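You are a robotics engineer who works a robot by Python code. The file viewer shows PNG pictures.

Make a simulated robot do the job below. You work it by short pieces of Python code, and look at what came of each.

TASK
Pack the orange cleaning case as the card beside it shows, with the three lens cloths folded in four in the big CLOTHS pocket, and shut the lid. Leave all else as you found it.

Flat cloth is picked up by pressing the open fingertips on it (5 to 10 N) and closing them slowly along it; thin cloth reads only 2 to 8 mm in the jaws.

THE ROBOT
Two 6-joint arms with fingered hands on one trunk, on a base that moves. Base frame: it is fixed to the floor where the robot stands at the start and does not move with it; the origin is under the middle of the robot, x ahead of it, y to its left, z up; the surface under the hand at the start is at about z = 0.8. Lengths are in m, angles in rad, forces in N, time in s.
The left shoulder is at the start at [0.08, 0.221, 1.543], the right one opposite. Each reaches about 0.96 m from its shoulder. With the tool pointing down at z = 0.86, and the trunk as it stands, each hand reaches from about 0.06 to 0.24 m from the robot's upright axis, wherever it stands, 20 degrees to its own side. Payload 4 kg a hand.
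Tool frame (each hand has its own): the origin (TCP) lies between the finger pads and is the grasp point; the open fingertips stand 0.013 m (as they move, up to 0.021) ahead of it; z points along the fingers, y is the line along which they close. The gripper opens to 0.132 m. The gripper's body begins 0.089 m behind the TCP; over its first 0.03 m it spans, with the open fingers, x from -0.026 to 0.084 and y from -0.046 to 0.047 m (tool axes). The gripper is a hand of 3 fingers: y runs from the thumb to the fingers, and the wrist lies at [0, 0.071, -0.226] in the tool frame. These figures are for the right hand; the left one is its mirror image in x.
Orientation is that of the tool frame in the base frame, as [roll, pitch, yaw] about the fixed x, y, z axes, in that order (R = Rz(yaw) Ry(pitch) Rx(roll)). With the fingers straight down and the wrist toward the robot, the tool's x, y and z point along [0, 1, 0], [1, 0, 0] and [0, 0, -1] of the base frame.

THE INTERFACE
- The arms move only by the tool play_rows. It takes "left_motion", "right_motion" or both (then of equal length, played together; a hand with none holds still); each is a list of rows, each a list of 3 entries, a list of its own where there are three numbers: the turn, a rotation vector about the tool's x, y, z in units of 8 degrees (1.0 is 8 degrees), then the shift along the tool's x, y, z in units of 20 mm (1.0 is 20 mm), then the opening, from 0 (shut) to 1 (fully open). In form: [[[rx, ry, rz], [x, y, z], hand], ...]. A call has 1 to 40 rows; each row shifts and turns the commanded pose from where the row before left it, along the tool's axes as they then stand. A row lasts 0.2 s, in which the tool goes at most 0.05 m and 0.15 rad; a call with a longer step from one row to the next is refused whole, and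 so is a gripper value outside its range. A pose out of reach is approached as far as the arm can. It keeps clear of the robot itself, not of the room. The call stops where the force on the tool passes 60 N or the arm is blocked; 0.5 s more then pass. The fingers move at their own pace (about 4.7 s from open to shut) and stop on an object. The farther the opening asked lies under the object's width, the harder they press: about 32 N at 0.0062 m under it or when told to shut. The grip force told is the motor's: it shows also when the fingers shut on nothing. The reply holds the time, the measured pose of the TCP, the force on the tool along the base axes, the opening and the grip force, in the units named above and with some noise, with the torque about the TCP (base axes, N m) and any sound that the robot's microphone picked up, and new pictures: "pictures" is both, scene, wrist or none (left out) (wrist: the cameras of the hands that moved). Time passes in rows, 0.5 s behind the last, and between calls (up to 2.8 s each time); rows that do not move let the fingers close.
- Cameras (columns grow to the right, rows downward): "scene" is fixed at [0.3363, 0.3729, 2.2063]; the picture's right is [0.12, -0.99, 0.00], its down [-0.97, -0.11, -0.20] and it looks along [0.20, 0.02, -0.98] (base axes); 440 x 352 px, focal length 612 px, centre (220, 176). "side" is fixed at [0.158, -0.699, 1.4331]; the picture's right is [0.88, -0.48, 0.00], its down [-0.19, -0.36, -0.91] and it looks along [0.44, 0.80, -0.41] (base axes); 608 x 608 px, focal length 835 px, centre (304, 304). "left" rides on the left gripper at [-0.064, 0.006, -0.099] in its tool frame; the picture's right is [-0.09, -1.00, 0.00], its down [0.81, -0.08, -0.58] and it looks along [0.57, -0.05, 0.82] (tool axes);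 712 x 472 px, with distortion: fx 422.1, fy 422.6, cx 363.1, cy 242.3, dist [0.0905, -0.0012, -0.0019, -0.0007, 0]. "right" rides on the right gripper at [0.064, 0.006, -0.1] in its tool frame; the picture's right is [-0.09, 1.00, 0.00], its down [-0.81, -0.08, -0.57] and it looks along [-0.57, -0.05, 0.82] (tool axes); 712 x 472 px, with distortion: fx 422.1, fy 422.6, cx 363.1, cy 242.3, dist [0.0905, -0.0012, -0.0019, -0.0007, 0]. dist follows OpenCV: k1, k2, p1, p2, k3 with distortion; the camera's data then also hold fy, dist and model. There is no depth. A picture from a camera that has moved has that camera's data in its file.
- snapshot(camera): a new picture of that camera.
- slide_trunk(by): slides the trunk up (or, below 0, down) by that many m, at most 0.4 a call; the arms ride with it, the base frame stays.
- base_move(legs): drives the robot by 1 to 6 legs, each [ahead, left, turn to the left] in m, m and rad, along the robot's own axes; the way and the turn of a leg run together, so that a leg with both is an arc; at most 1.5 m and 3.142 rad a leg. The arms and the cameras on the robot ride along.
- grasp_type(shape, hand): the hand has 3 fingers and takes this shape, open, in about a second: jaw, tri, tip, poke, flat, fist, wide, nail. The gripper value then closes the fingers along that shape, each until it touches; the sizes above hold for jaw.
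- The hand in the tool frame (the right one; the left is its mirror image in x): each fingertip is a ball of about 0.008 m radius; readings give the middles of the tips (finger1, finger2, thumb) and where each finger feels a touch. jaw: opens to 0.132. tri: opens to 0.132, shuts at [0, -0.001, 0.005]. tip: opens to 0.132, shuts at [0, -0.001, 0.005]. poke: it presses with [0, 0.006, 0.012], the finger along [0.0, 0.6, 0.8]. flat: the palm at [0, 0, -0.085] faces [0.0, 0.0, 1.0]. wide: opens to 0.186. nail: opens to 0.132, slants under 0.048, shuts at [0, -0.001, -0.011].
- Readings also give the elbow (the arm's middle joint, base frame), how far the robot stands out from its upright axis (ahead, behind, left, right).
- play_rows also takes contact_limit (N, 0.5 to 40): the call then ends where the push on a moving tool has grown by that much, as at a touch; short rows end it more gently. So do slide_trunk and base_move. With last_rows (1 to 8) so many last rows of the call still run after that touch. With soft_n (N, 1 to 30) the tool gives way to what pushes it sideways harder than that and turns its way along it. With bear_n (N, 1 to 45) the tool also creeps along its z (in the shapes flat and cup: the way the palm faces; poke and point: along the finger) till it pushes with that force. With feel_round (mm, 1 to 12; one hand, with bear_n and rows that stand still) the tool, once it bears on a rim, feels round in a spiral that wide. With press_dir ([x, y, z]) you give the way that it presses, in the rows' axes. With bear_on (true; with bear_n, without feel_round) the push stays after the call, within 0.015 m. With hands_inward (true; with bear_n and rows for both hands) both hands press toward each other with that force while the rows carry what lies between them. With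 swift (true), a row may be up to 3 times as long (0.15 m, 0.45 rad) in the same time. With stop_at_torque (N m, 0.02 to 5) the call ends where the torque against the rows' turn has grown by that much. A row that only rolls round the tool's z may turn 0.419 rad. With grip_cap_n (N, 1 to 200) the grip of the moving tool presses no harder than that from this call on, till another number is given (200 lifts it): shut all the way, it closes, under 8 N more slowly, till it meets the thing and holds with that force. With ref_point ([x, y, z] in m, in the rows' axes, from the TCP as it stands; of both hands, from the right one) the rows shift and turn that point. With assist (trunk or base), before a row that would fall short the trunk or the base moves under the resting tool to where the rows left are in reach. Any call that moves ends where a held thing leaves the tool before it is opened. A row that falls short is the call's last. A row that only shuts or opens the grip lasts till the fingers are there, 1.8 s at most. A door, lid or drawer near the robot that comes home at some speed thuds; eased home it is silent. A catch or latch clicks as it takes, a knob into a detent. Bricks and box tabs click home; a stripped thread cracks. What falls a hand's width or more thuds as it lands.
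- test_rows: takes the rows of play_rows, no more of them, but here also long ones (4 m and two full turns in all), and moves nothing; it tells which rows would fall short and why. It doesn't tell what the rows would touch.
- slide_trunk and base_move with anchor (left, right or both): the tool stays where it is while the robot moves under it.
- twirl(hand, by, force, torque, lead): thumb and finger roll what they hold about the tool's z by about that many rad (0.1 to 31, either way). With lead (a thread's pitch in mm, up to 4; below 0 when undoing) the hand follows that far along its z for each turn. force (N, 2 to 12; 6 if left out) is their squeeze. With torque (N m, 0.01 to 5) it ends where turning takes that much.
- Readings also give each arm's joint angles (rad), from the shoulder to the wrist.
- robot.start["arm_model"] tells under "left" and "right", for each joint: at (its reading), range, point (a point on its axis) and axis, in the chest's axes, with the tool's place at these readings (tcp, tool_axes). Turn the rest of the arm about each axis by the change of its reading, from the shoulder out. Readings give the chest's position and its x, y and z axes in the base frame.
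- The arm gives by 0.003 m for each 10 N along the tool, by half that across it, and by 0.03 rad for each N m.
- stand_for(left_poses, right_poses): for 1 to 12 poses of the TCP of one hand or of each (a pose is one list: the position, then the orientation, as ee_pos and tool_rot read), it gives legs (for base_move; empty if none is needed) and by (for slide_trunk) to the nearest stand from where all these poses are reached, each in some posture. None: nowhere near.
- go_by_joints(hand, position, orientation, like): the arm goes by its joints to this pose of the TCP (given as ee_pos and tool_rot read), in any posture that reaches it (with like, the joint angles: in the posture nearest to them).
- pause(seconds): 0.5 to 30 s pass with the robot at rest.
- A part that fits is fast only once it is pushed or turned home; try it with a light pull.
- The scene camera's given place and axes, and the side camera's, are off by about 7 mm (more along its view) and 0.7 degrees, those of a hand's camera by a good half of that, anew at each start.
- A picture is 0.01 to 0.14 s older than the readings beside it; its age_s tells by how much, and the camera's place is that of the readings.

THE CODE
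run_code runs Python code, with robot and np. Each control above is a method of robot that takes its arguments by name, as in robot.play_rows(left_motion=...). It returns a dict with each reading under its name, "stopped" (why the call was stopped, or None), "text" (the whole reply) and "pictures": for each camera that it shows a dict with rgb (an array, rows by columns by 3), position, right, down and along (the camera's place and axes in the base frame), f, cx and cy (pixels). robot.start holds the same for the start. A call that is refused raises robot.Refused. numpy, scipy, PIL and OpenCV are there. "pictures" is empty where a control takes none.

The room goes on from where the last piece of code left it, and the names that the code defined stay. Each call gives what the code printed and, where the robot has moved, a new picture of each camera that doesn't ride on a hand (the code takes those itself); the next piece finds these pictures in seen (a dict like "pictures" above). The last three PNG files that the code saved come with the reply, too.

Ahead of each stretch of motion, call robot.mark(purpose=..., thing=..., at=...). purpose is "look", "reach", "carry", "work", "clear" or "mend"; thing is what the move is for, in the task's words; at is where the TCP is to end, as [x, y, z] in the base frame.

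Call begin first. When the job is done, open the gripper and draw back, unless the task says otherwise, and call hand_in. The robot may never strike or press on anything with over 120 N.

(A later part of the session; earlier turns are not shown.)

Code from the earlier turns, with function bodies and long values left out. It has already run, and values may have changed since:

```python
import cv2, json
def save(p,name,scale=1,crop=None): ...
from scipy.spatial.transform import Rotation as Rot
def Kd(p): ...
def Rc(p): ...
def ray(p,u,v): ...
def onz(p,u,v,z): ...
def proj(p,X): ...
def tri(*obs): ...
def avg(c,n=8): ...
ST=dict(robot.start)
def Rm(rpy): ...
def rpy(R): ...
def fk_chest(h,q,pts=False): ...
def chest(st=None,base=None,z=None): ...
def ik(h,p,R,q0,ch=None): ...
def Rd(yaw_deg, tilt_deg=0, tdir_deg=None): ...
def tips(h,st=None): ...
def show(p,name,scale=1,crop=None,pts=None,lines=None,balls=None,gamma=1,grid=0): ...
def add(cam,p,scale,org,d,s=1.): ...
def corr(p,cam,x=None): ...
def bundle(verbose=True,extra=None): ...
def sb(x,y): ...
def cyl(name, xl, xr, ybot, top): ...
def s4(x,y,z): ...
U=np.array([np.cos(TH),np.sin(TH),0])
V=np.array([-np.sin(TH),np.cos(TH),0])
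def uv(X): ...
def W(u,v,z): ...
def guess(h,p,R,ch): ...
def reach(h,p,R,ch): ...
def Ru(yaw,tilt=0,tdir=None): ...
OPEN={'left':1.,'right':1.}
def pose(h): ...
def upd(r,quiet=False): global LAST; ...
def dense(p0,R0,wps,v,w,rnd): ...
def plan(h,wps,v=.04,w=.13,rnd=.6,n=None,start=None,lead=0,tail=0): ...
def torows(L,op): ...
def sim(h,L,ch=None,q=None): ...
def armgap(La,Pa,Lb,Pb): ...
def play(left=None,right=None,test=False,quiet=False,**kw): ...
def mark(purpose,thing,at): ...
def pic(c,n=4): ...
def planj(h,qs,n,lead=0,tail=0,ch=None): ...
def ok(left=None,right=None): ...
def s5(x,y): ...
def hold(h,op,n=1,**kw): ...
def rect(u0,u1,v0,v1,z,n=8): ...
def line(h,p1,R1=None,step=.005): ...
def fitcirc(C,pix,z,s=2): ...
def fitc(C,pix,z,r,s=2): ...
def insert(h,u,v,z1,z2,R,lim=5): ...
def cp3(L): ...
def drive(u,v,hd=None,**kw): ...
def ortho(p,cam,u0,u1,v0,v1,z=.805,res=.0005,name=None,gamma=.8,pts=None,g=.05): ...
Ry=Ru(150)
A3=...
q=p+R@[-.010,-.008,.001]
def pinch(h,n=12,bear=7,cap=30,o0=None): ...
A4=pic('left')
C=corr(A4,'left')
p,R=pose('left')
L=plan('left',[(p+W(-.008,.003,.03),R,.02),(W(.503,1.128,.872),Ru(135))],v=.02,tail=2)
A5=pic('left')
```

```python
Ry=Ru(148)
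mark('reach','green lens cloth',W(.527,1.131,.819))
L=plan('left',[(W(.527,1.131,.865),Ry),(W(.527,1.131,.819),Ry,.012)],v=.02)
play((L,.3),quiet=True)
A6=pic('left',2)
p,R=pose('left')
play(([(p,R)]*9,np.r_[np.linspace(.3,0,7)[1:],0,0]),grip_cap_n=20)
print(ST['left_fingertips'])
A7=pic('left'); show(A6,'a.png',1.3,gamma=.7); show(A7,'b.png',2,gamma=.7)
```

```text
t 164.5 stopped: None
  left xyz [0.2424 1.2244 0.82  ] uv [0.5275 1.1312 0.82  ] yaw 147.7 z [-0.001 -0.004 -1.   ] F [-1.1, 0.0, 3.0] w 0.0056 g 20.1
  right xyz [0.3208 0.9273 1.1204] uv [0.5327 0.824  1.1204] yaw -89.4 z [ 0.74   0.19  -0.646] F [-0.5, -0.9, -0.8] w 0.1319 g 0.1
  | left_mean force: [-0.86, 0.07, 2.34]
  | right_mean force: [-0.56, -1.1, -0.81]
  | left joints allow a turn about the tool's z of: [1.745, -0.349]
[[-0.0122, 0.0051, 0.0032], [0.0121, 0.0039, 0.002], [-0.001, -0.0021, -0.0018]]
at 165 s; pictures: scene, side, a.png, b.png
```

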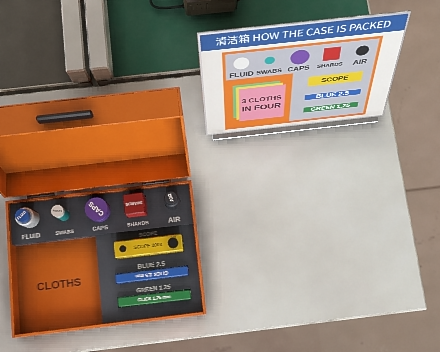

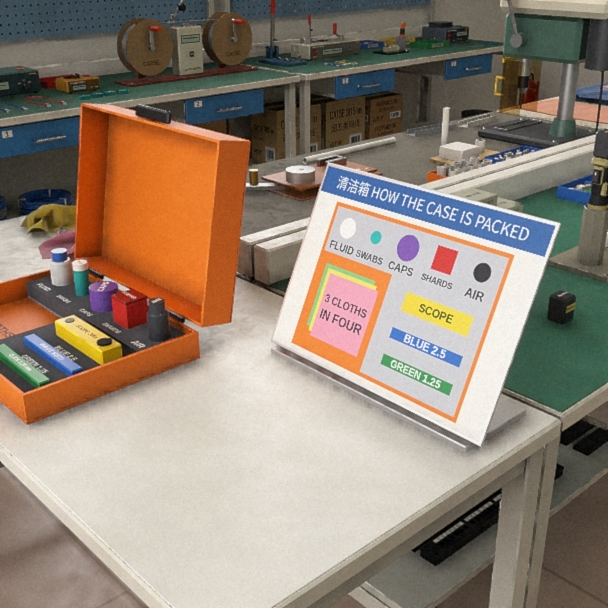

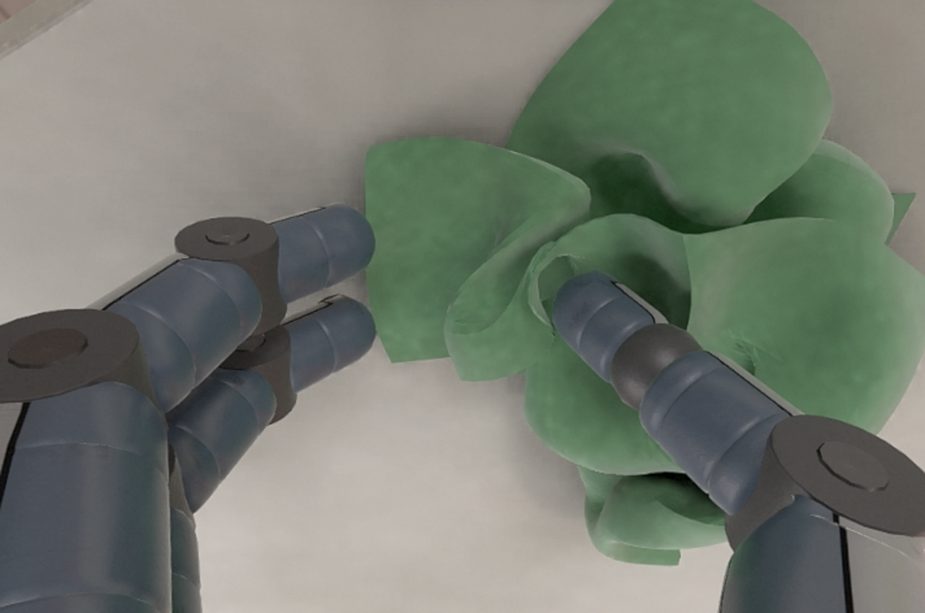

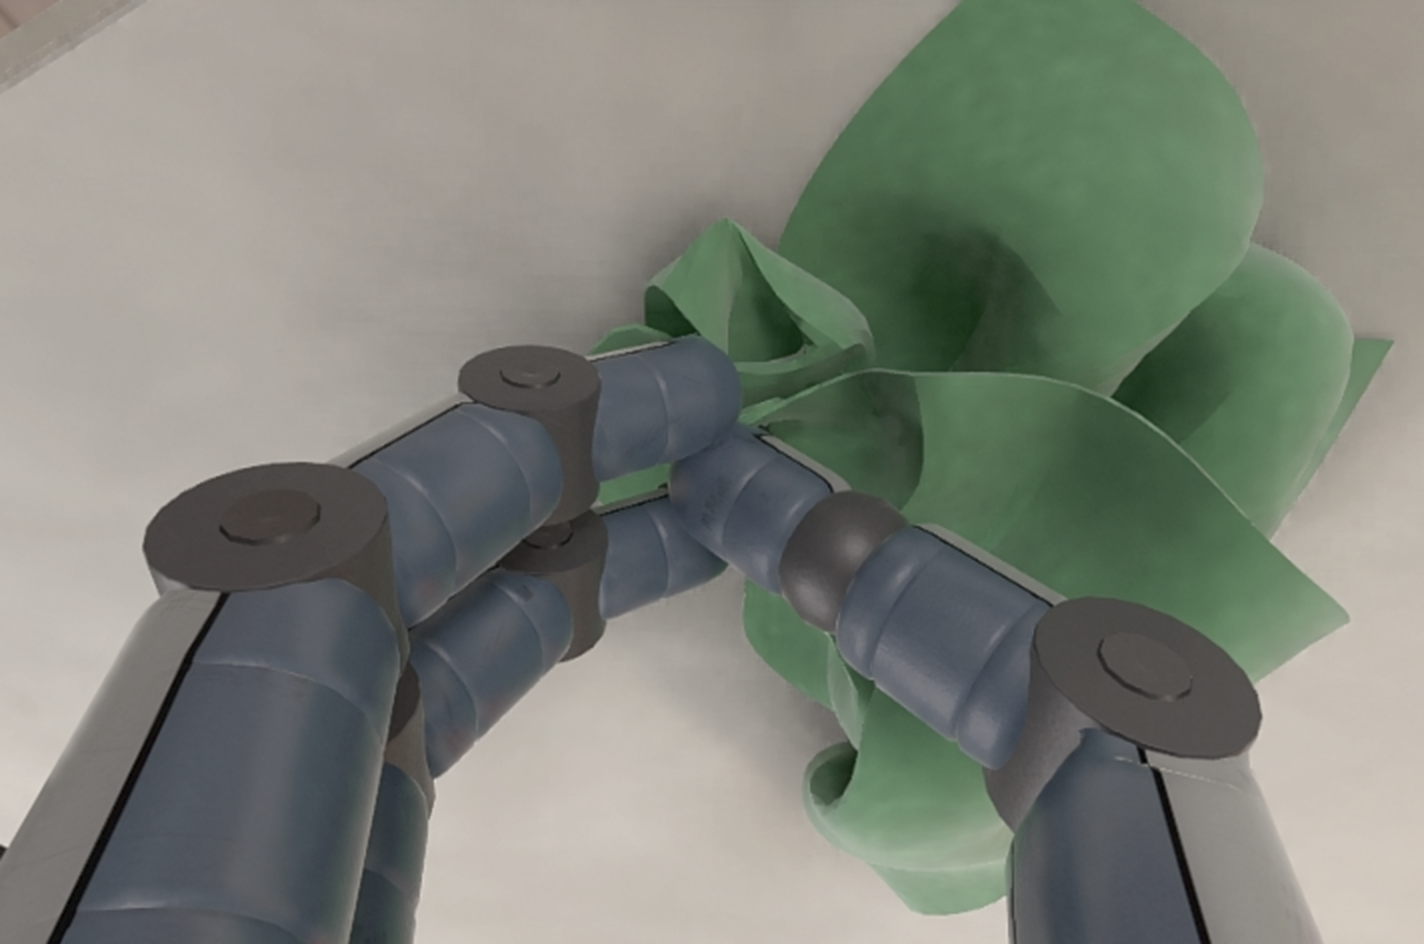

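```python
p,R=pose('left')
mark('carry','green lens cloth',p+W(0,-.02,.07))
play(plan('left',[(p+W(0,-.01,.06),R)],v=.015))
A8=pic('left'); show(A8,'a.png',2,gamma=.7); print(ST['left_fingertips'])
```

```text
t 166.3 stopped: stopped in row 7 (left hand): the held thing left the tool; the commanded pose is now the measured one
  left xyz [0.2441 1.2142 0.8785] uv [0.5267 1.1209 0.8785] yaw 147.7 z [-0.001 -0.004 -1.   ] F [-0.8, 0.4, -0.5] w 0.0 g 3.7
  right xyz [0.3209 0.9273 1.1204] uv [0.5328 0.824  1.1204] yaw -89.4 z [ 0.74   0.19  -0.646] F [-0.3, -1.1, -0.9] w 0.1319 g 0.1
  | left joints allow a turn about the tool's z of: [1.396, -0.349]
  | stopped in row 7 (left hand): the held thing left the tool; the commanded pose is now the measured one
[[-0.0123, 0.0049, 0.0055], [0.0122, 0.0047, 0.0042], [-0.0004, -0.005, 0.0016]]
at 166 s; pictures: scene, side, a.png
```

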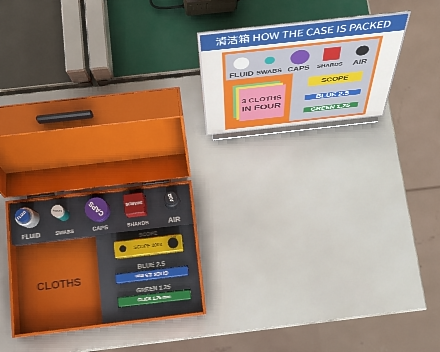

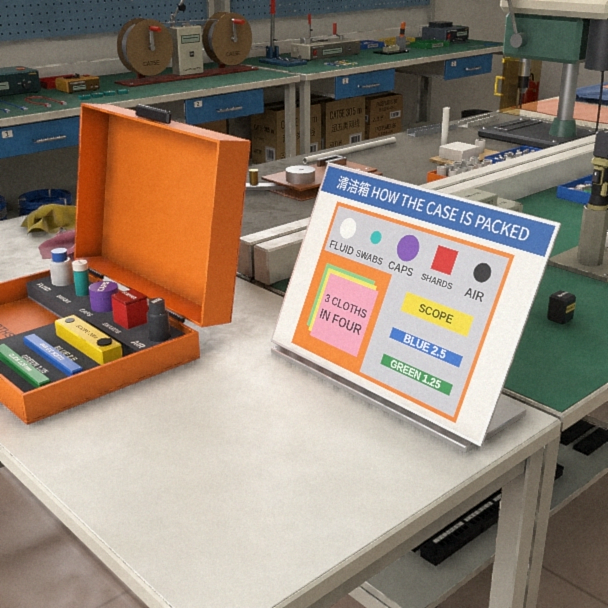

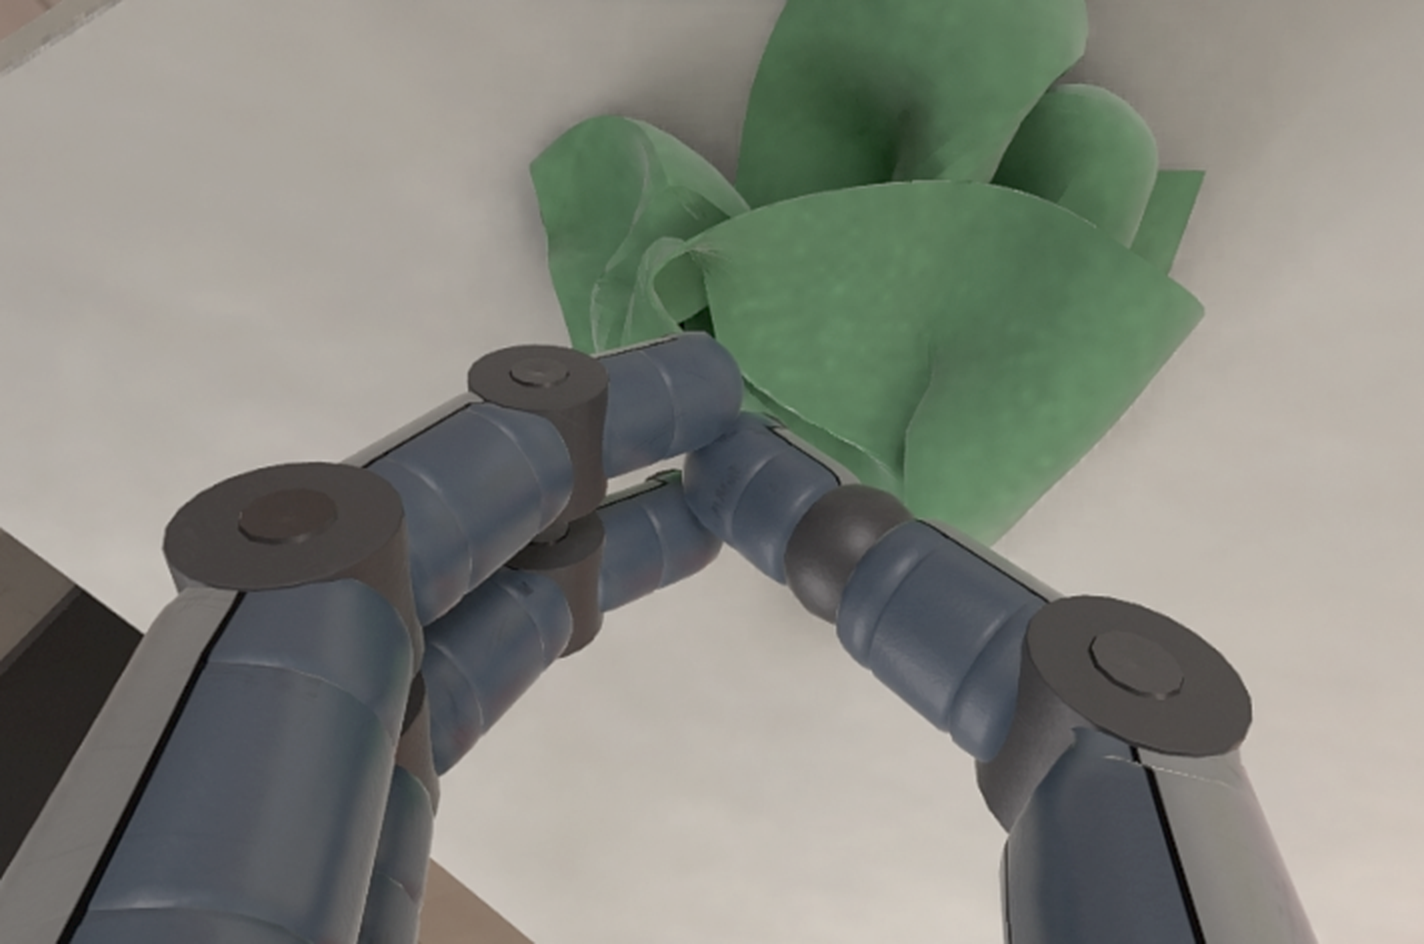

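```python
B2=pic('right'); show(B2,'a.png',5,(60,200,300,400),gamma=.6)
ortho(A8,'left',.46,.68,.98,1.21,z=.81,res=.00025,name='b.png',g=.02)
```

```text
at 166 s; pictures: a.png, b.png
```

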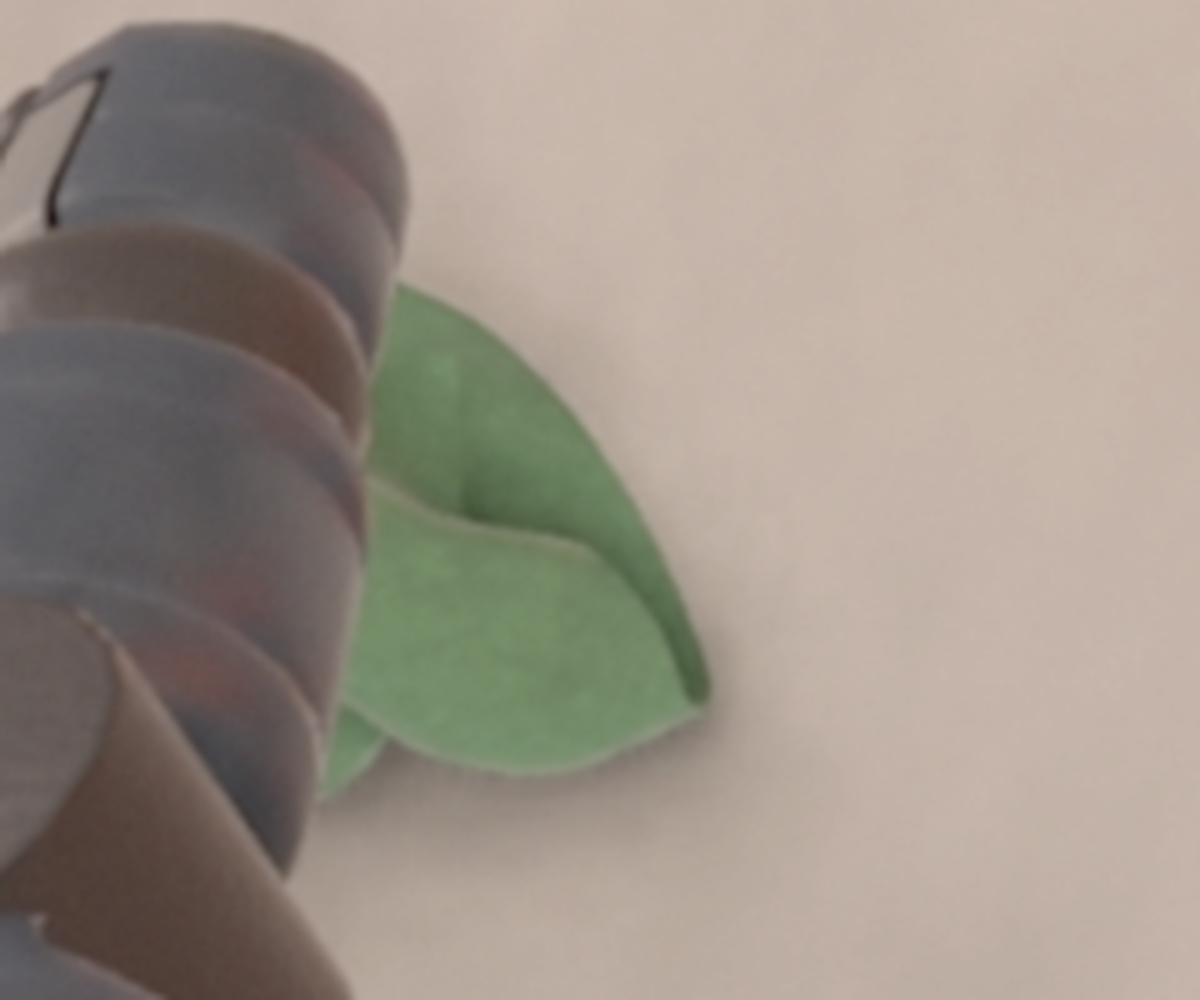

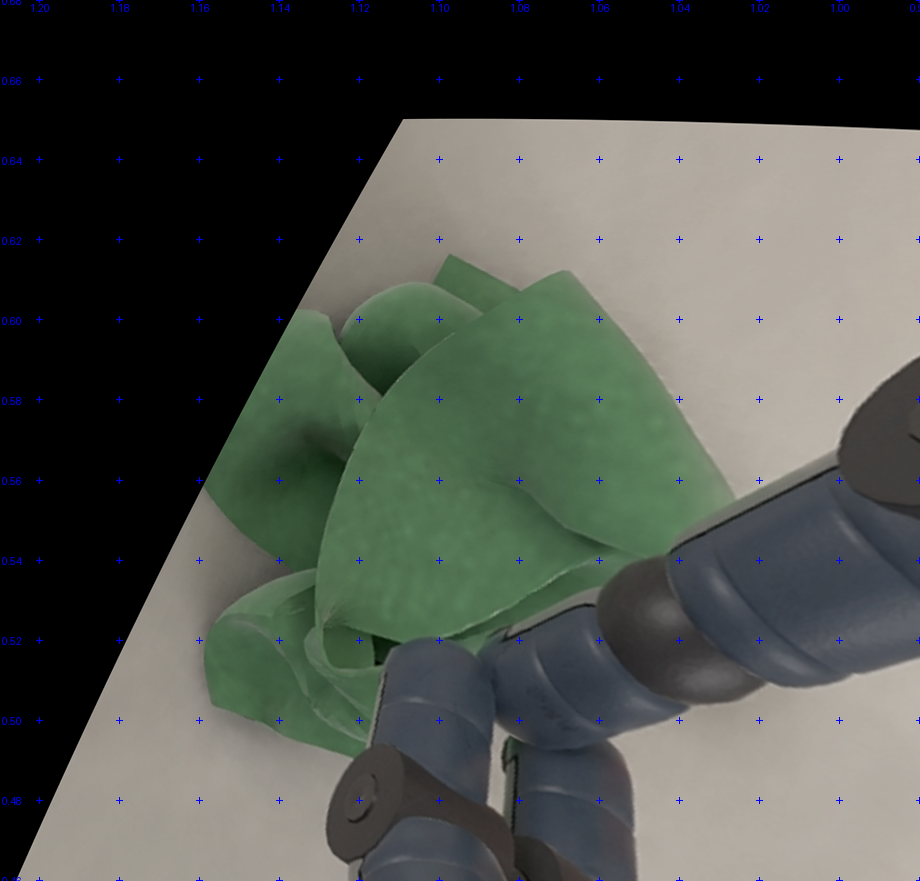

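```python
Ry=Ru(148); q=W(.562,1.088,.822)
mark('mend','green lens cloth',W(.562,1.088,.815))
p,R=pose('left')
L=plan('left',[(W(.562,1.088,.885),Ry,.01),(q,Ry,.012)],v=.02)
play((L,.55),quiet=True)
A9=pic('left',2)
pinch('left',n=14,bear=7,cap=30)
print(ST['left_fingertips'])
A10=pic('left'); show(A9,'a.png',1.3,gamma=.7); show(A10,'b.png',2,gamma=.7)
```

```text
t 177.6 stopped: None
  left xyz [0.2869 1.1907 0.8147] uv [0.5626 1.0879 0.8147] yaw 148.2 z [-0.001  0.002 -1.   ] F [-0.4, 0.3, 6.6] w 0.0135 g 30.5
  right xyz [0.3206 0.9269 1.1206] uv [0.5324 0.8237 1.1206] yaw -89.4 z [ 0.739  0.191 -0.646] F [-0.9, -0.6, -1.0] w 0.1319 g 0.1
  | left_mean force: [-0.89, 0.07, 5.43]
  | right_mean force: [-0.67, -0.92, -0.78]
  | left joints allow a turn about the tool's z of: [5.76, -0.175]
[[-0.0115, 0.0096, 0.002], [0.0118, 0.009, 0.0032], [-0.0002, -0.0087, 0.001]]
at 178 s; pictures: scene, side, a.png, b.png
```

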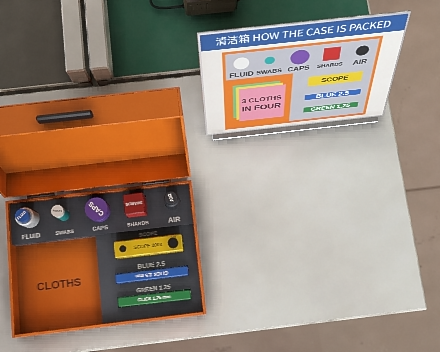

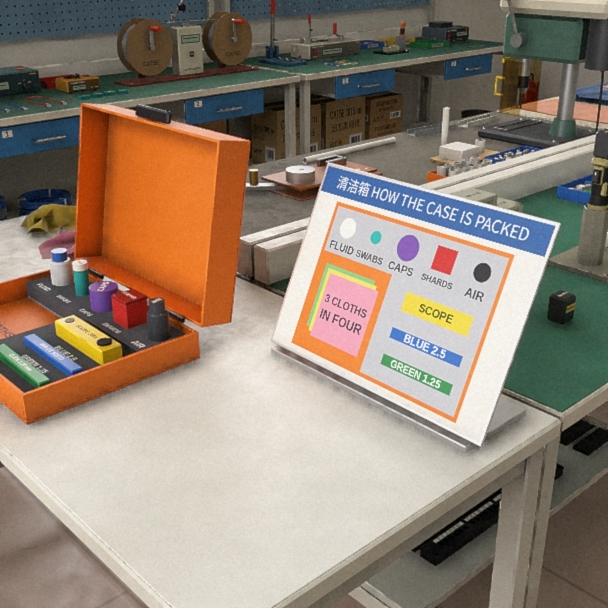

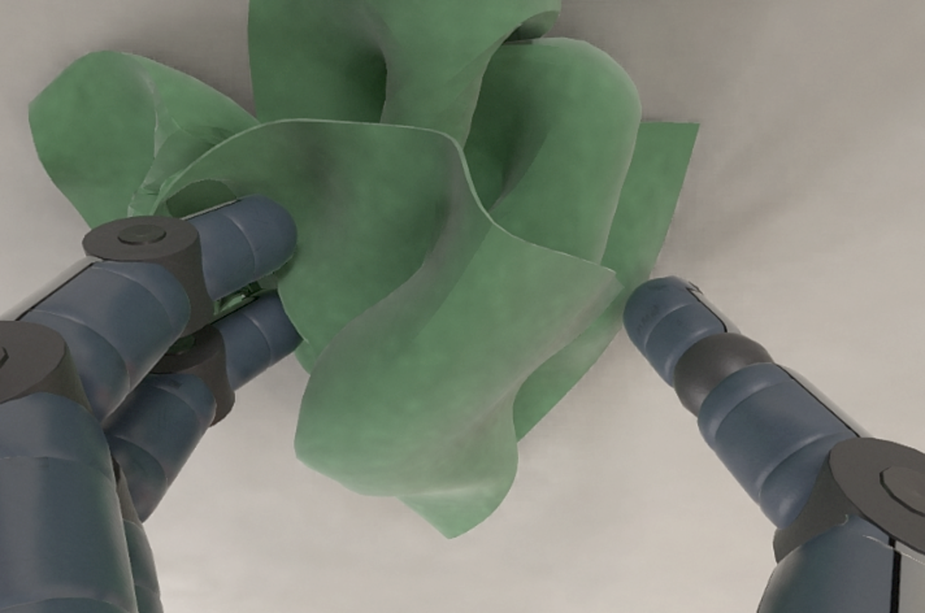

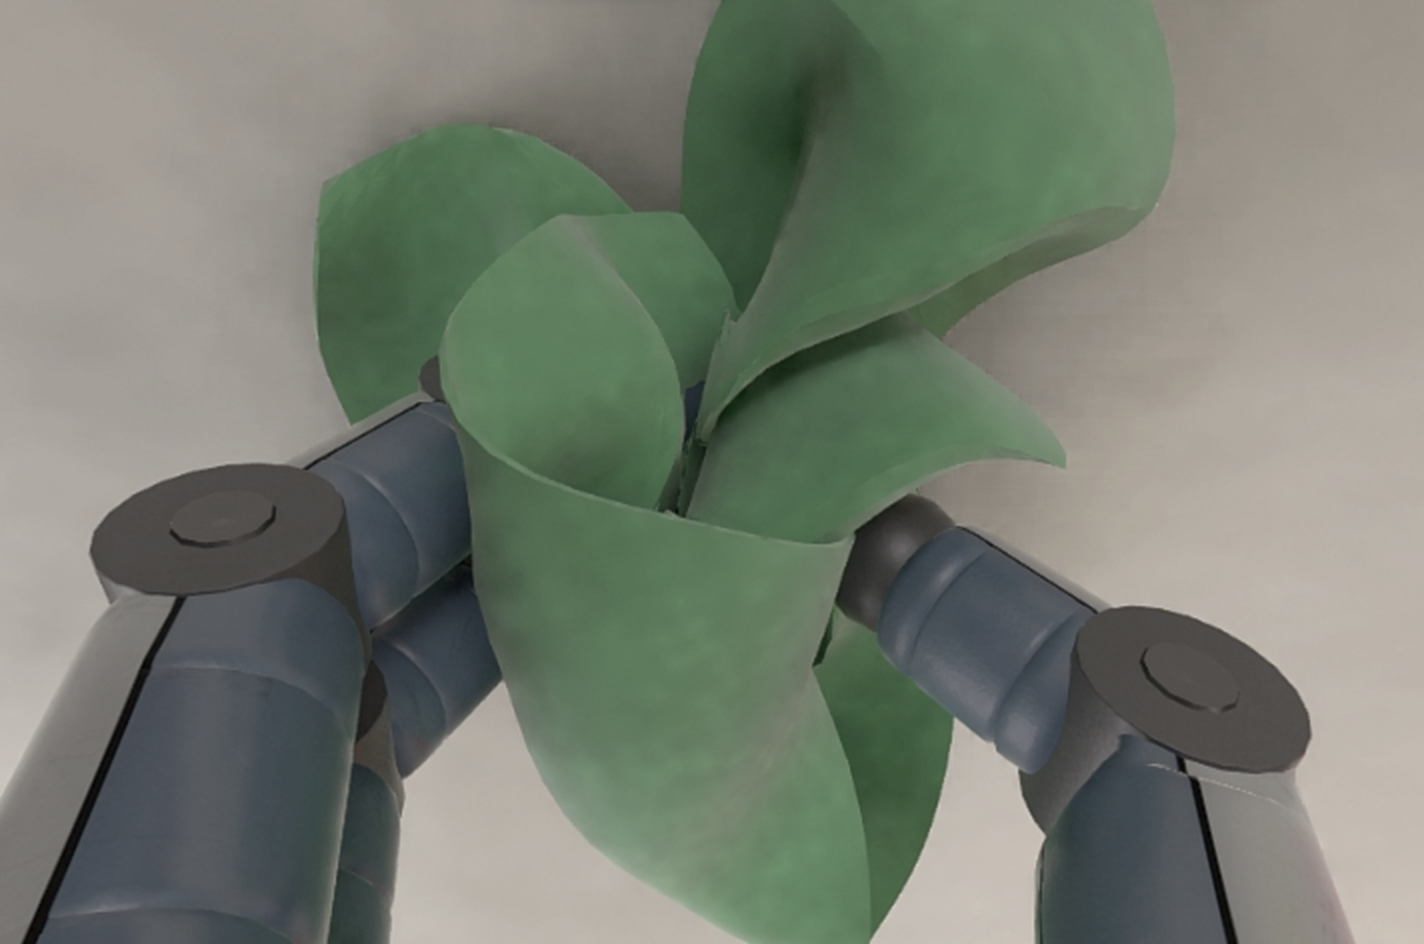

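```python
def Rzy(z,y):
    z=np.array(z,float); z/=np.linalg.norm(z); y=np.array(y,float); y-=z*(y@z); y/=np.linalg.norm(y)
    B=np.stack([U,V,[0,0,1.]],1); return B@np.stack([np.cross(y,z),y,z],1)
def Rdir(az,el,roll=0,side='right'):
    # fingers toward heading az (table frame), el below the horizontal; roll 0: jaws close horizontally, hand camera below
    a,e=np.radians([az,el]); z=np.array([np.cos(a)*np.cos(e),np.sin(a)*np.cos(e),-np.sin(e)]); y=np.array([-np.sin(a),np.cos(a),0])*(1 if side=='right' else -1)
    return Rzy(z,y)@Rot.from_euler('z',roll,degrees=True).as_matrix()
for az in [45,60,75,90]:
  for el in [0,20,40]:
    L=plan('right',[(W(.46,.83,1.03),Rdir(az,el))]); print(az,el,end=' '); sim('right',L)
```

```text
45 0 right rows 25 maxerr 0.0000 minmargin 0.19 at 0 min elbow 1.98 q [ 0.02 -0.55  0.    1.98  2.48 -0.17  2.23]
45 20 right rows 24 maxerr 0.0000 minmargin -1.42 at 24 min elbow 2.21 q [-0.03 -0.55  0.    2.21  0.05 -0.36  4.43]
45 40 right rows 23 maxerr 0.0000 minmargin -1.47 at 23 min elbow 2.34 q [-0.16 -0.44  0.    2.34 -0.24 -0.88  4.48]
60 0 right rows 24 maxerr 0.0000 minmargin 0.01 at 24 min elbow 1.92 q [ 0.26 -0.44  0.    1.92  1.7  -0.61  2.99]
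60 20 right rows 23 maxerr 0.0000 minmargin -0.54 at 23 min elbow 2.15 q [ 0.2  -0.44  0.    2.15  0.9  -0.65  3.55]
60 40 right rows 22 maxerr 0.0000 minmargin -0.92 at 22 min elbow 2.30 q [ 0.04 -0.37  0.    2.3   0.28 -0.91  3.92]
75 0 right rows 24 maxerr 0.0000 minmargin -0.09 at 24 min elbow 1.81 q [ 0.36 -0.29  0.    1.81  1.6  -0.96  3.09]
75 20 right rows 22 maxerr 0.0000 minmargin -0.32 at 22 min elbow 2.04 q [ 0.31 -0.3   0.    2.04  1.11 -0.98  3.33]
75 40 right rows 21 maxerr 0.0000 minmargin -0.55 at 21 min elbow 2.22 q [ 0.16 -0.26  0.    2.22  0.62 -1.09  3.55]
90 0 right rows 23 maxerr 0.0000 minmargin -0.11 at 23 min elbow 1.67 q [ 0.37 -0.12  0.    1.67  1.58 -1.24  3.11]
90 20 right rows 22 maxerr 0.0000 minmargin -0.22 at 22 min elbow 1.91 q [ 0.33 -0.14  0.    1.91  1.21 -1.25  3.22]
90 40 right rows 20 maxerr 0.0000 minmargin -0.32 at 20 min elbow 2.10 q [ 0.22 -0.14  0.    2.1   0.83 -1.29  3.32]
at 178 s; pictures: none, as the robot has not moved
```

```python
def camof(h,p,R):
    s=1 if h=='right' else -1
    return uv(p+R@[.064*s,.006,-.1]),uv(R@[-.57*s,-.05,.82])
for az,el,ro in [(75,15,-40),(75,15,40),(85,15,-60),(85,15,60),(90,10,-90),(90,10,90),(55,0,180),(60,-15,180)]:
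    q=W(.47,.83,1.03); L=plan('right',[(q,Rdir(az,el,ro))]); print(az,el,ro,camof('right',q,Rdir(az,el,ro)),'y',uv(Rdir(az,el,ro)[:,1]),end=' '); sim('right',L)
```

```text
75 15 -40 (array([0.4768, 0.714 , 1.0048]), array([-0.0805,  0.9672,  0.2406])) y [-0.783   0.0376 -0.6209] right rows 19 maxerr 0.0000 minmargin 0.19 at 0 min elbow 1.80 q [ 0.35 -0.22  0.    1.8   1.79 -1.14  2.34]
75 15 40 (array([0.3978, 0.7372, 1.0123]), array([0.623 , 0.7615, 0.1785])) y [-0.6969  0.359   0.6209] right rows 27 maxerr 0.0000 minmargin 0.19 at 2 min elbow 2.05 q [ 0.27 -0.22  0.    2.05  0.73 -1.25 -2.11]
85 15 -60 (array([0.513 , 0.7196, 1.02  ]), array([-0.3904,  0.9145,  0.1049])) y [-0.5176 -0.1797 -0.8365] right rows 17 maxerr 0.0000 minmargin 0.19 at 0 min elbow 1.60 q [ 0.36 -0.06  0.    1.6   1.92 -1.5   2.05]
85 15 60 (array([0.4028, 0.732 , 1.03  ]), array([0.5911, 0.8062, 0.0212])) y [-0.4786  0.2669  0.8365] right rows 26 maxerr 0.0000 minmargin 0.19 at 1 min elbow 1.95 q [ 0.27 -0.07  0.    1.95  0.7  -1.6  -1.92]
90 10 -90 (array([0.534 , 0.7305, 1.0415]), array([-0.57  ,  0.8162, -0.0932])) y [-0.     -0.1736 -0.9848] right rows 15 maxerr 0.0000 minmargin 0.09 at 15 min elbow 1.32 q [ 0.32  0.11  0.    1.32  2.08 -1.91  1.61]
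90 10 90 (array([0.406 , 0.7326, 1.0533]), array([ 0.57  ,  0.7989, -0.1916])) y [-0.      0.1736  0.9848] right rows 23 maxerr 0.0000 minmargin 0.06 at 21 min elbow 1.77 q [ 0.26  0.07  0.    1.77  0.73 -1.95 -1.59]
55 0 180 (array([0.4176, 0.7446, 1.094 ]), array([ 0.4294,  0.7004, -0.57  ])) y [ 0.8192 -0.5736  0.    ] right rows 12 maxerr 0.0000 minmargin -0.01 at 12 min elbow 1.64 q [ 0.36 -0.1   0.    1.64  1.56 -2.01 -0.03]
60 -15 180 (array([0.4186, 0.729 , 1.0659]), array([ 0.4265,  0.8387, -0.3383])) y [ 0.866 -0.5    0.   ] right rows 14 maxerr 0.0000 minmargin -0.11 at 14 min elbow 1.37 q [ 0.34 -0.01  0.    1.37  1.68 -2.12 -0.29]
at 178 s; pictures: none, as the robot has not moved
```

```python
n=20
LL=plan('left',[(W(.555,1.085,.88),Ru(145),.02),(W(.52,1.06,1.07),Ru(135))],v=.03,n=n)
LR=plan('right',[(W(.49,.82,1.03),Rdir(80,20,-40))],n=n)
Pa,_=sim('left',LL);Pb,_=sim('right',LR);print(armgap(LL,Pa,LR,Pb).min())
if ok(LL,(LR,.6)):
    mark('carry','green lens cloth',W(.52,1.06,1.07))
    play(LL,(LR,.6))
    A11=pic('left',2); B11=pic('right',2); show(A11,'a.png',1.5,gamma=.7); show(B11,'b.png',2,gamma=.7)
```

```text
left rows 20 maxerr 0.0000 minmargin 0.31 at 20 min elbow 1.41 q [-0.14  0.21  0.    2.08  0.4  -1.7   2.67]
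right rows 20 maxerr 0.0000 minmargin 0.19 at 0 min elbow 1.76 q [ 0.36 -0.11  0.    1.76  1.68 -1.23  2.42]
0.244
t 182.1 stopped: None
  left xyz [0.2512 1.1534 1.0672] uv [0.5191 1.0602 1.0672] yaw 134.9 z [ 0.001  0.002 -1.   ] F [-0.8, 0.0, -0.3] w 0.0123 g 30.0
  right xyz [0.2809 0.913  1.0294] uv [0.4906 0.8196 1.0294] yaw -173.9 z [-0.063  0.937 -0.343] F [0.6, -1.2, 0.2] w 0.0803 g 0.1
  | left joints allow a turn about the tool's z of: [0.698, -0.349]
  | right joints allow a turn about the tool's z of: [0.349, -1.222]
at 182 s; pictures: scene, side, a.png, b.png
```

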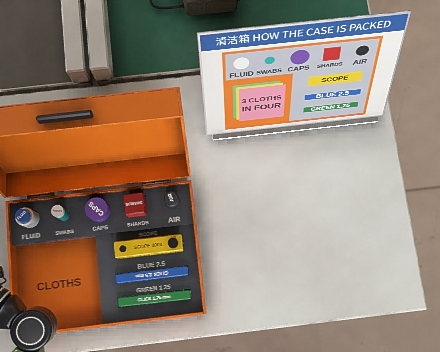

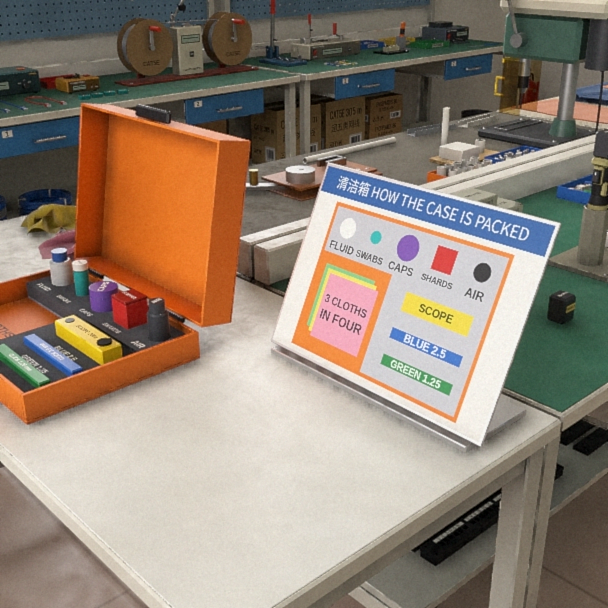

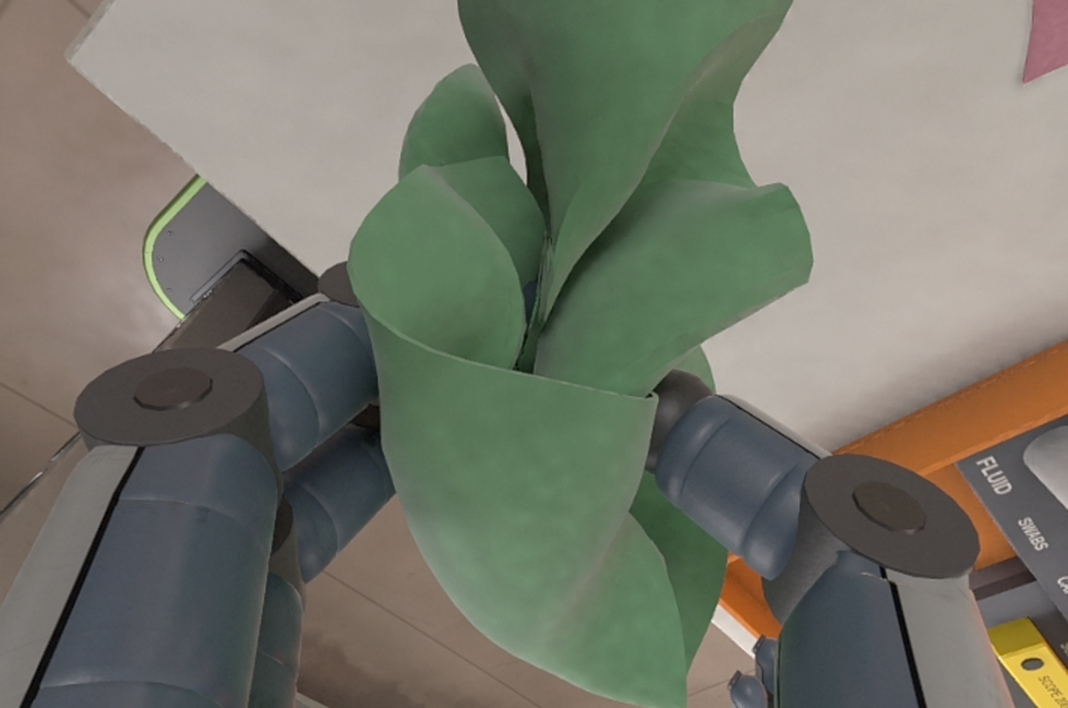

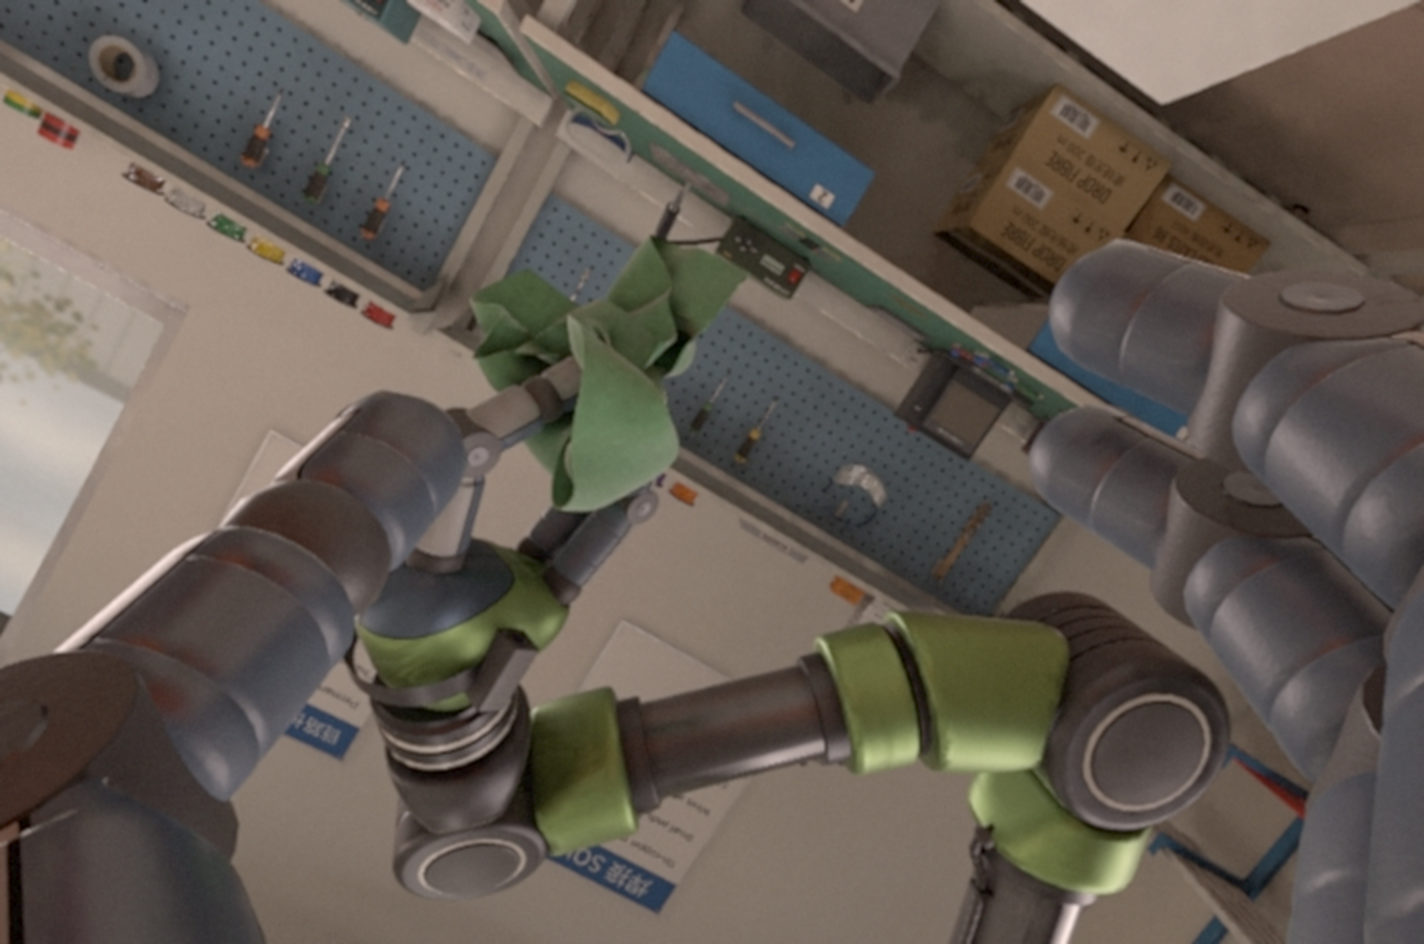

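```python
def virt(p,cam,at,size=.25,px=1000,up=(0,0,1)):
    C=corr(p,cam); o=np.array(C['position']); a=np.array(at)-o; D=np.linalg.norm(a); a/=D
    r=np.cross(a,up); r/=np.linalg.norm(r); d=np.cross(a,r); f=px*D/size
    jj,ii=np.meshgrid(np.arange(px)+.5,np.arange(px)+.5); X=((jj-px/2)/f)[...,None]*r+((ii-px/2)/f)[...,None]*d+a
    c=X@Rc(C); K,k_=Kd(C); x=c[...,0]/c[...,2]; y=c[...,1]/c[...,2]; r2=x*x+y*y; k=1+k_[0]*r2+k_[1]*r2*r2
    xd=x*k+2*k_[2]*x*y+k_[3]*(r2+2*x*x); yd=y*k+k_[2]*(r2+2*y*y)+2*k_[3]*x*y
    mx=K[0,0]*xd+K[0,2]-.5; my=K[1,1]*yd+K[1,2]-.5; mx[(c[...,2]<=0)|(r2>4)]=-10
    return dict(rgb=cv2.remap(p['rgb'],mx.astype(np.float32),my.astype(np.float32),cv2.INTER_CUBIC),position=o,right=r,down=d,along=a,f=f,cx=px/2,cy=px/2)
B11=pic('right',10)
V1=virt(B11,'right',pose('left')[0],.2,1100); show(V1,'a.png',gamma=.6)
```

```text
at 182 s; pictures: a.png
```

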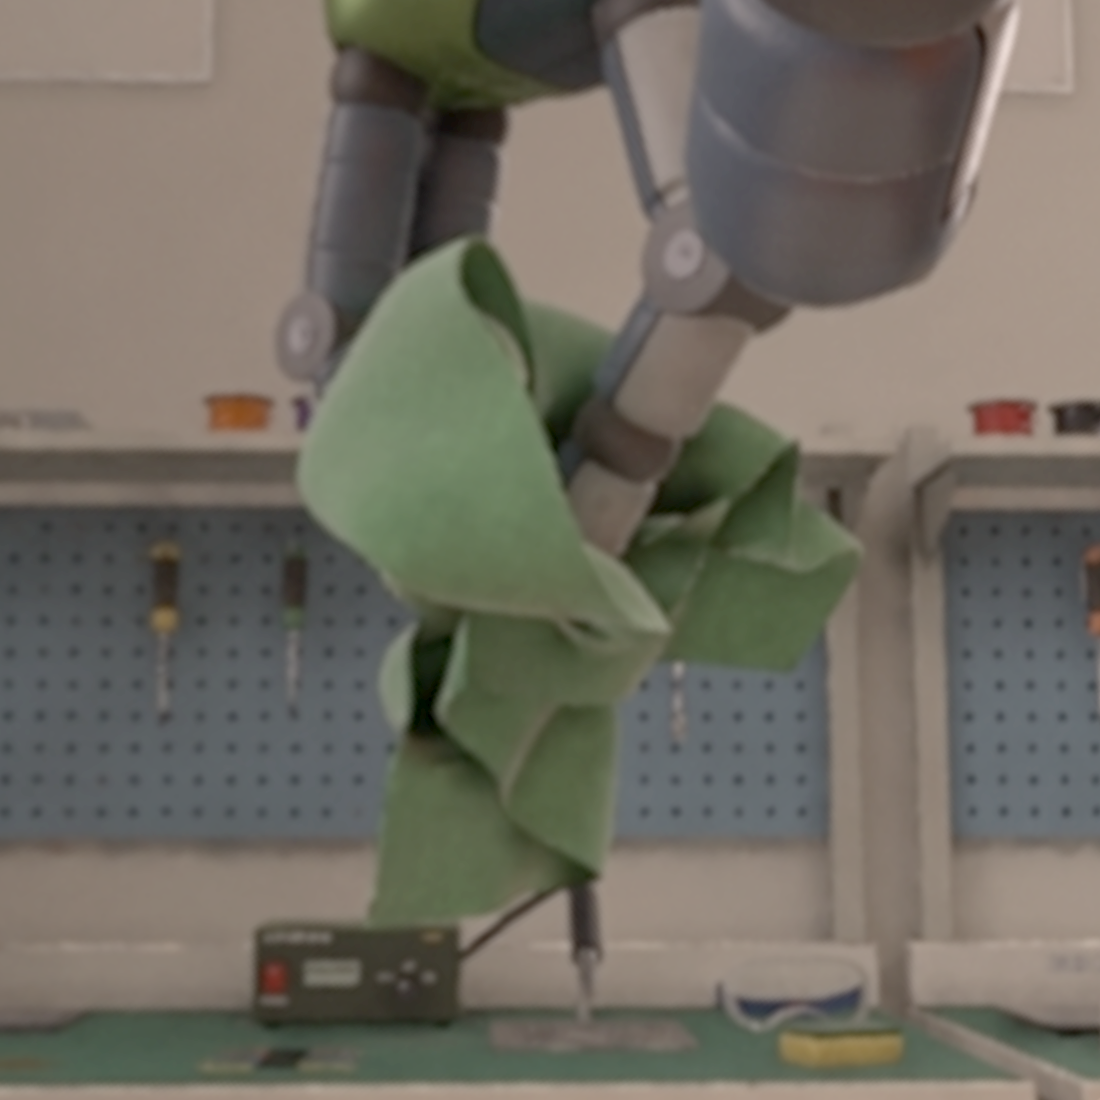

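```python
def onv(p,x,y,v):
    o,w=ray(p,x,y); return o+w*(v-o@V)/(w@V)
c0=onv(V1,368,922,1.08); print(uv(c0))
for az,el,ro in [(55,0,-25),(60,0,-20),(55,-10,-15),(60,-10,-15)]:
    Rg=Rdir(az,el,ro); q=c0+[0,0,.015]-Rg[:,2]*.09
    L=plan('right',[(q,Rg),(q+Rg[:,2]*.11,Rg)]); print(az,el,ro,end=' '); Pb,_=sim('right',L); print(uv(Pb[-1][[3,5]]))
```

```text
[0.4858 1.08   0.9999]
55 0 -25 right rows 11 maxerr 0.0000 minmargin -1.08 at 11 min elbow 1.53 q [-0.76 -0.12  0.    1.53  3.95 -0.62  0.4 ]
[[0.0756 0.7193 1.0767]
 [0.3154 0.9484 0.985 ]]
60 0 -20 right rows 11 maxerr 0.0000 minmargin -1.02 at 11 min elbow 1.55 q [-0.71 -0.13  0.    1.55  3.88 -0.49  0.54]
[[0.0732 0.7176 1.0767]
 [0.3255 0.9352 0.9907]]
55 -10 -15 right rows 12 maxerr 0.0000 minmargin -1.07 at 12 min elbow 1.42 q [-0.77 -0.08  0.    1.42  3.93 -0.75  0.68]
[[0.0849 0.7283 1.0767]
 [0.3156 0.956  0.9612]]
60 -10 -15 right rows 12 maxerr 0.0000 minmargin -0.91 at 12 min elbow 1.42 q [-0.72 -0.09  0.    1.42  3.77 -0.65  0.84]
[[0.0841 0.7271 1.0767]
 [0.327  0.9416 0.9612]]
at 182 s; pictures: none, as the robot has not moved
```

```python
for az,el,ro in [(80,15,-20),(85,15,-20),(90,15,-20),(90,5,-20),(80,25,-20),(55,10,-180),(60,0,-180)]:
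    Rg=Rdir(az,el,ro); q=c0+[0,0,.015]-Rg[:,2]*.09
    wps=[(q,Rg),(q+Rg[:,2]*.11,Rg)]
    if ro==-180: wps=[((q+pose('right')[0])/2,Rdir(65,15,-110))]+wps
    L=plan('right',wps); print(az,el,ro,end=' '); Pb,_=sim('right',L)
```

```text
80 15 -20 right rows 10 maxerr 0.0000 minmargin 0.17 at 7 min elbow 1.67 q [-0.49 -0.09  0.    1.67  1.56 -0.25  2.72]
85 15 -20 right rows 10 maxerr 0.0000 minmargin 0.18 at 6 min elbow 1.64 q [-0.45 -0.06  0.    1.64  1.57 -0.38  2.72]
90 15 -20 right rows 10 maxerr 0.0000 minmargin 0.19 at 6 min elbow 1.61 q [-0.42 -0.02  0.    1.61  1.57 -0.5   2.71]
90 5 -20 right rows 10 maxerr 0.0000 minmargin 0.43 at 5 min elbow 1.49 q [-0.41 -0.01  0.    1.49  2.03 -0.55  2.37]
80 25 -20 right rows 10 maxerr 0.0000 minmargin -0.43 at 10 min elbow 1.76 q [-0.51 -0.08  0.    1.77  0.74 -0.33  3.43]
55 10 -180 right rows 24 maxerr 0.0000 minmargin 0.45 at 15 min elbow 1.60 q [-0.4  -0.01  0.    1.6   1.42 -1.27  0.19]
60 0 -180 right rows 24 maxerr 0.0000 minmargin 0.37 at 16 min elbow 1.45 q [-0.37  0.04  0.    1.45  1.59 -1.37 -0.08]
at 182 s; pictures: none, as the robot has not moved
```

```python
pL0,RL0=pose('left')
Rg=Rdir(88,8,-20); n=9
LL=plan('left',[(pL0,Ru(150))],n=n)
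cE=pL0+Ru(150)@RL0.T@(c0-pL0); q=cE+[0,0,.02]-Rg[:,2]*.10
LR=plan('right',[(q,Rg)],n=n)
Pa,_=sim('left',LL);Pb,_=sim('right',LR);print(armgap(LL,Pa,LR,Pb).min())
if ok(LL,(LR,.4)):
    mark('reach','corner of the green lens cloth',cE+[0,0,.018])
    play(LL,(LR,.4))
    B12=pic('right',6); V2=virt(B12,'right',cE+[0,0,.03],.2,1100); show(V2,'a.png',gamma=.6,pts=[cE],balls=tips('right'))
```

```text
left rows 9 maxerr 0.0000 minmargin 0.11 at 9 min elbow 2.09 q [-0.19  0.19  0.    2.12  0.22 -1.63  2.89]
right rows 9 maxerr 0.0000 minmargin 0.32 at 9 min elbow 1.72 q [-0.07 -0.15  0.    1.72  1.72 -0.81  2.69]
0.103
t 184.4 stopped: None
  left xyz [0.2509 1.1541 1.0668] uv [0.5189 1.0609 1.0668] yaw 149.7 z [ 0.001 -0.002 -1.   ] F [-0.8, 0.4, 0.1] w 0.0123 g 30.2
  right xyz [0.2325 1.0586 1.0339] uv [0.4783 0.9726 1.0339] yaw -179.1 z [-0.202  0.969 -0.139] F [-0.3, -2.0, 0.2] w 0.0521 g 0.0
  | left joints allow a turn about the tool's z of: [0.873, 0.0]
  | right joints allow a turn about the tool's z of: [0.175, -1.92]
at 184 s; pictures: scene, side, a.png
```

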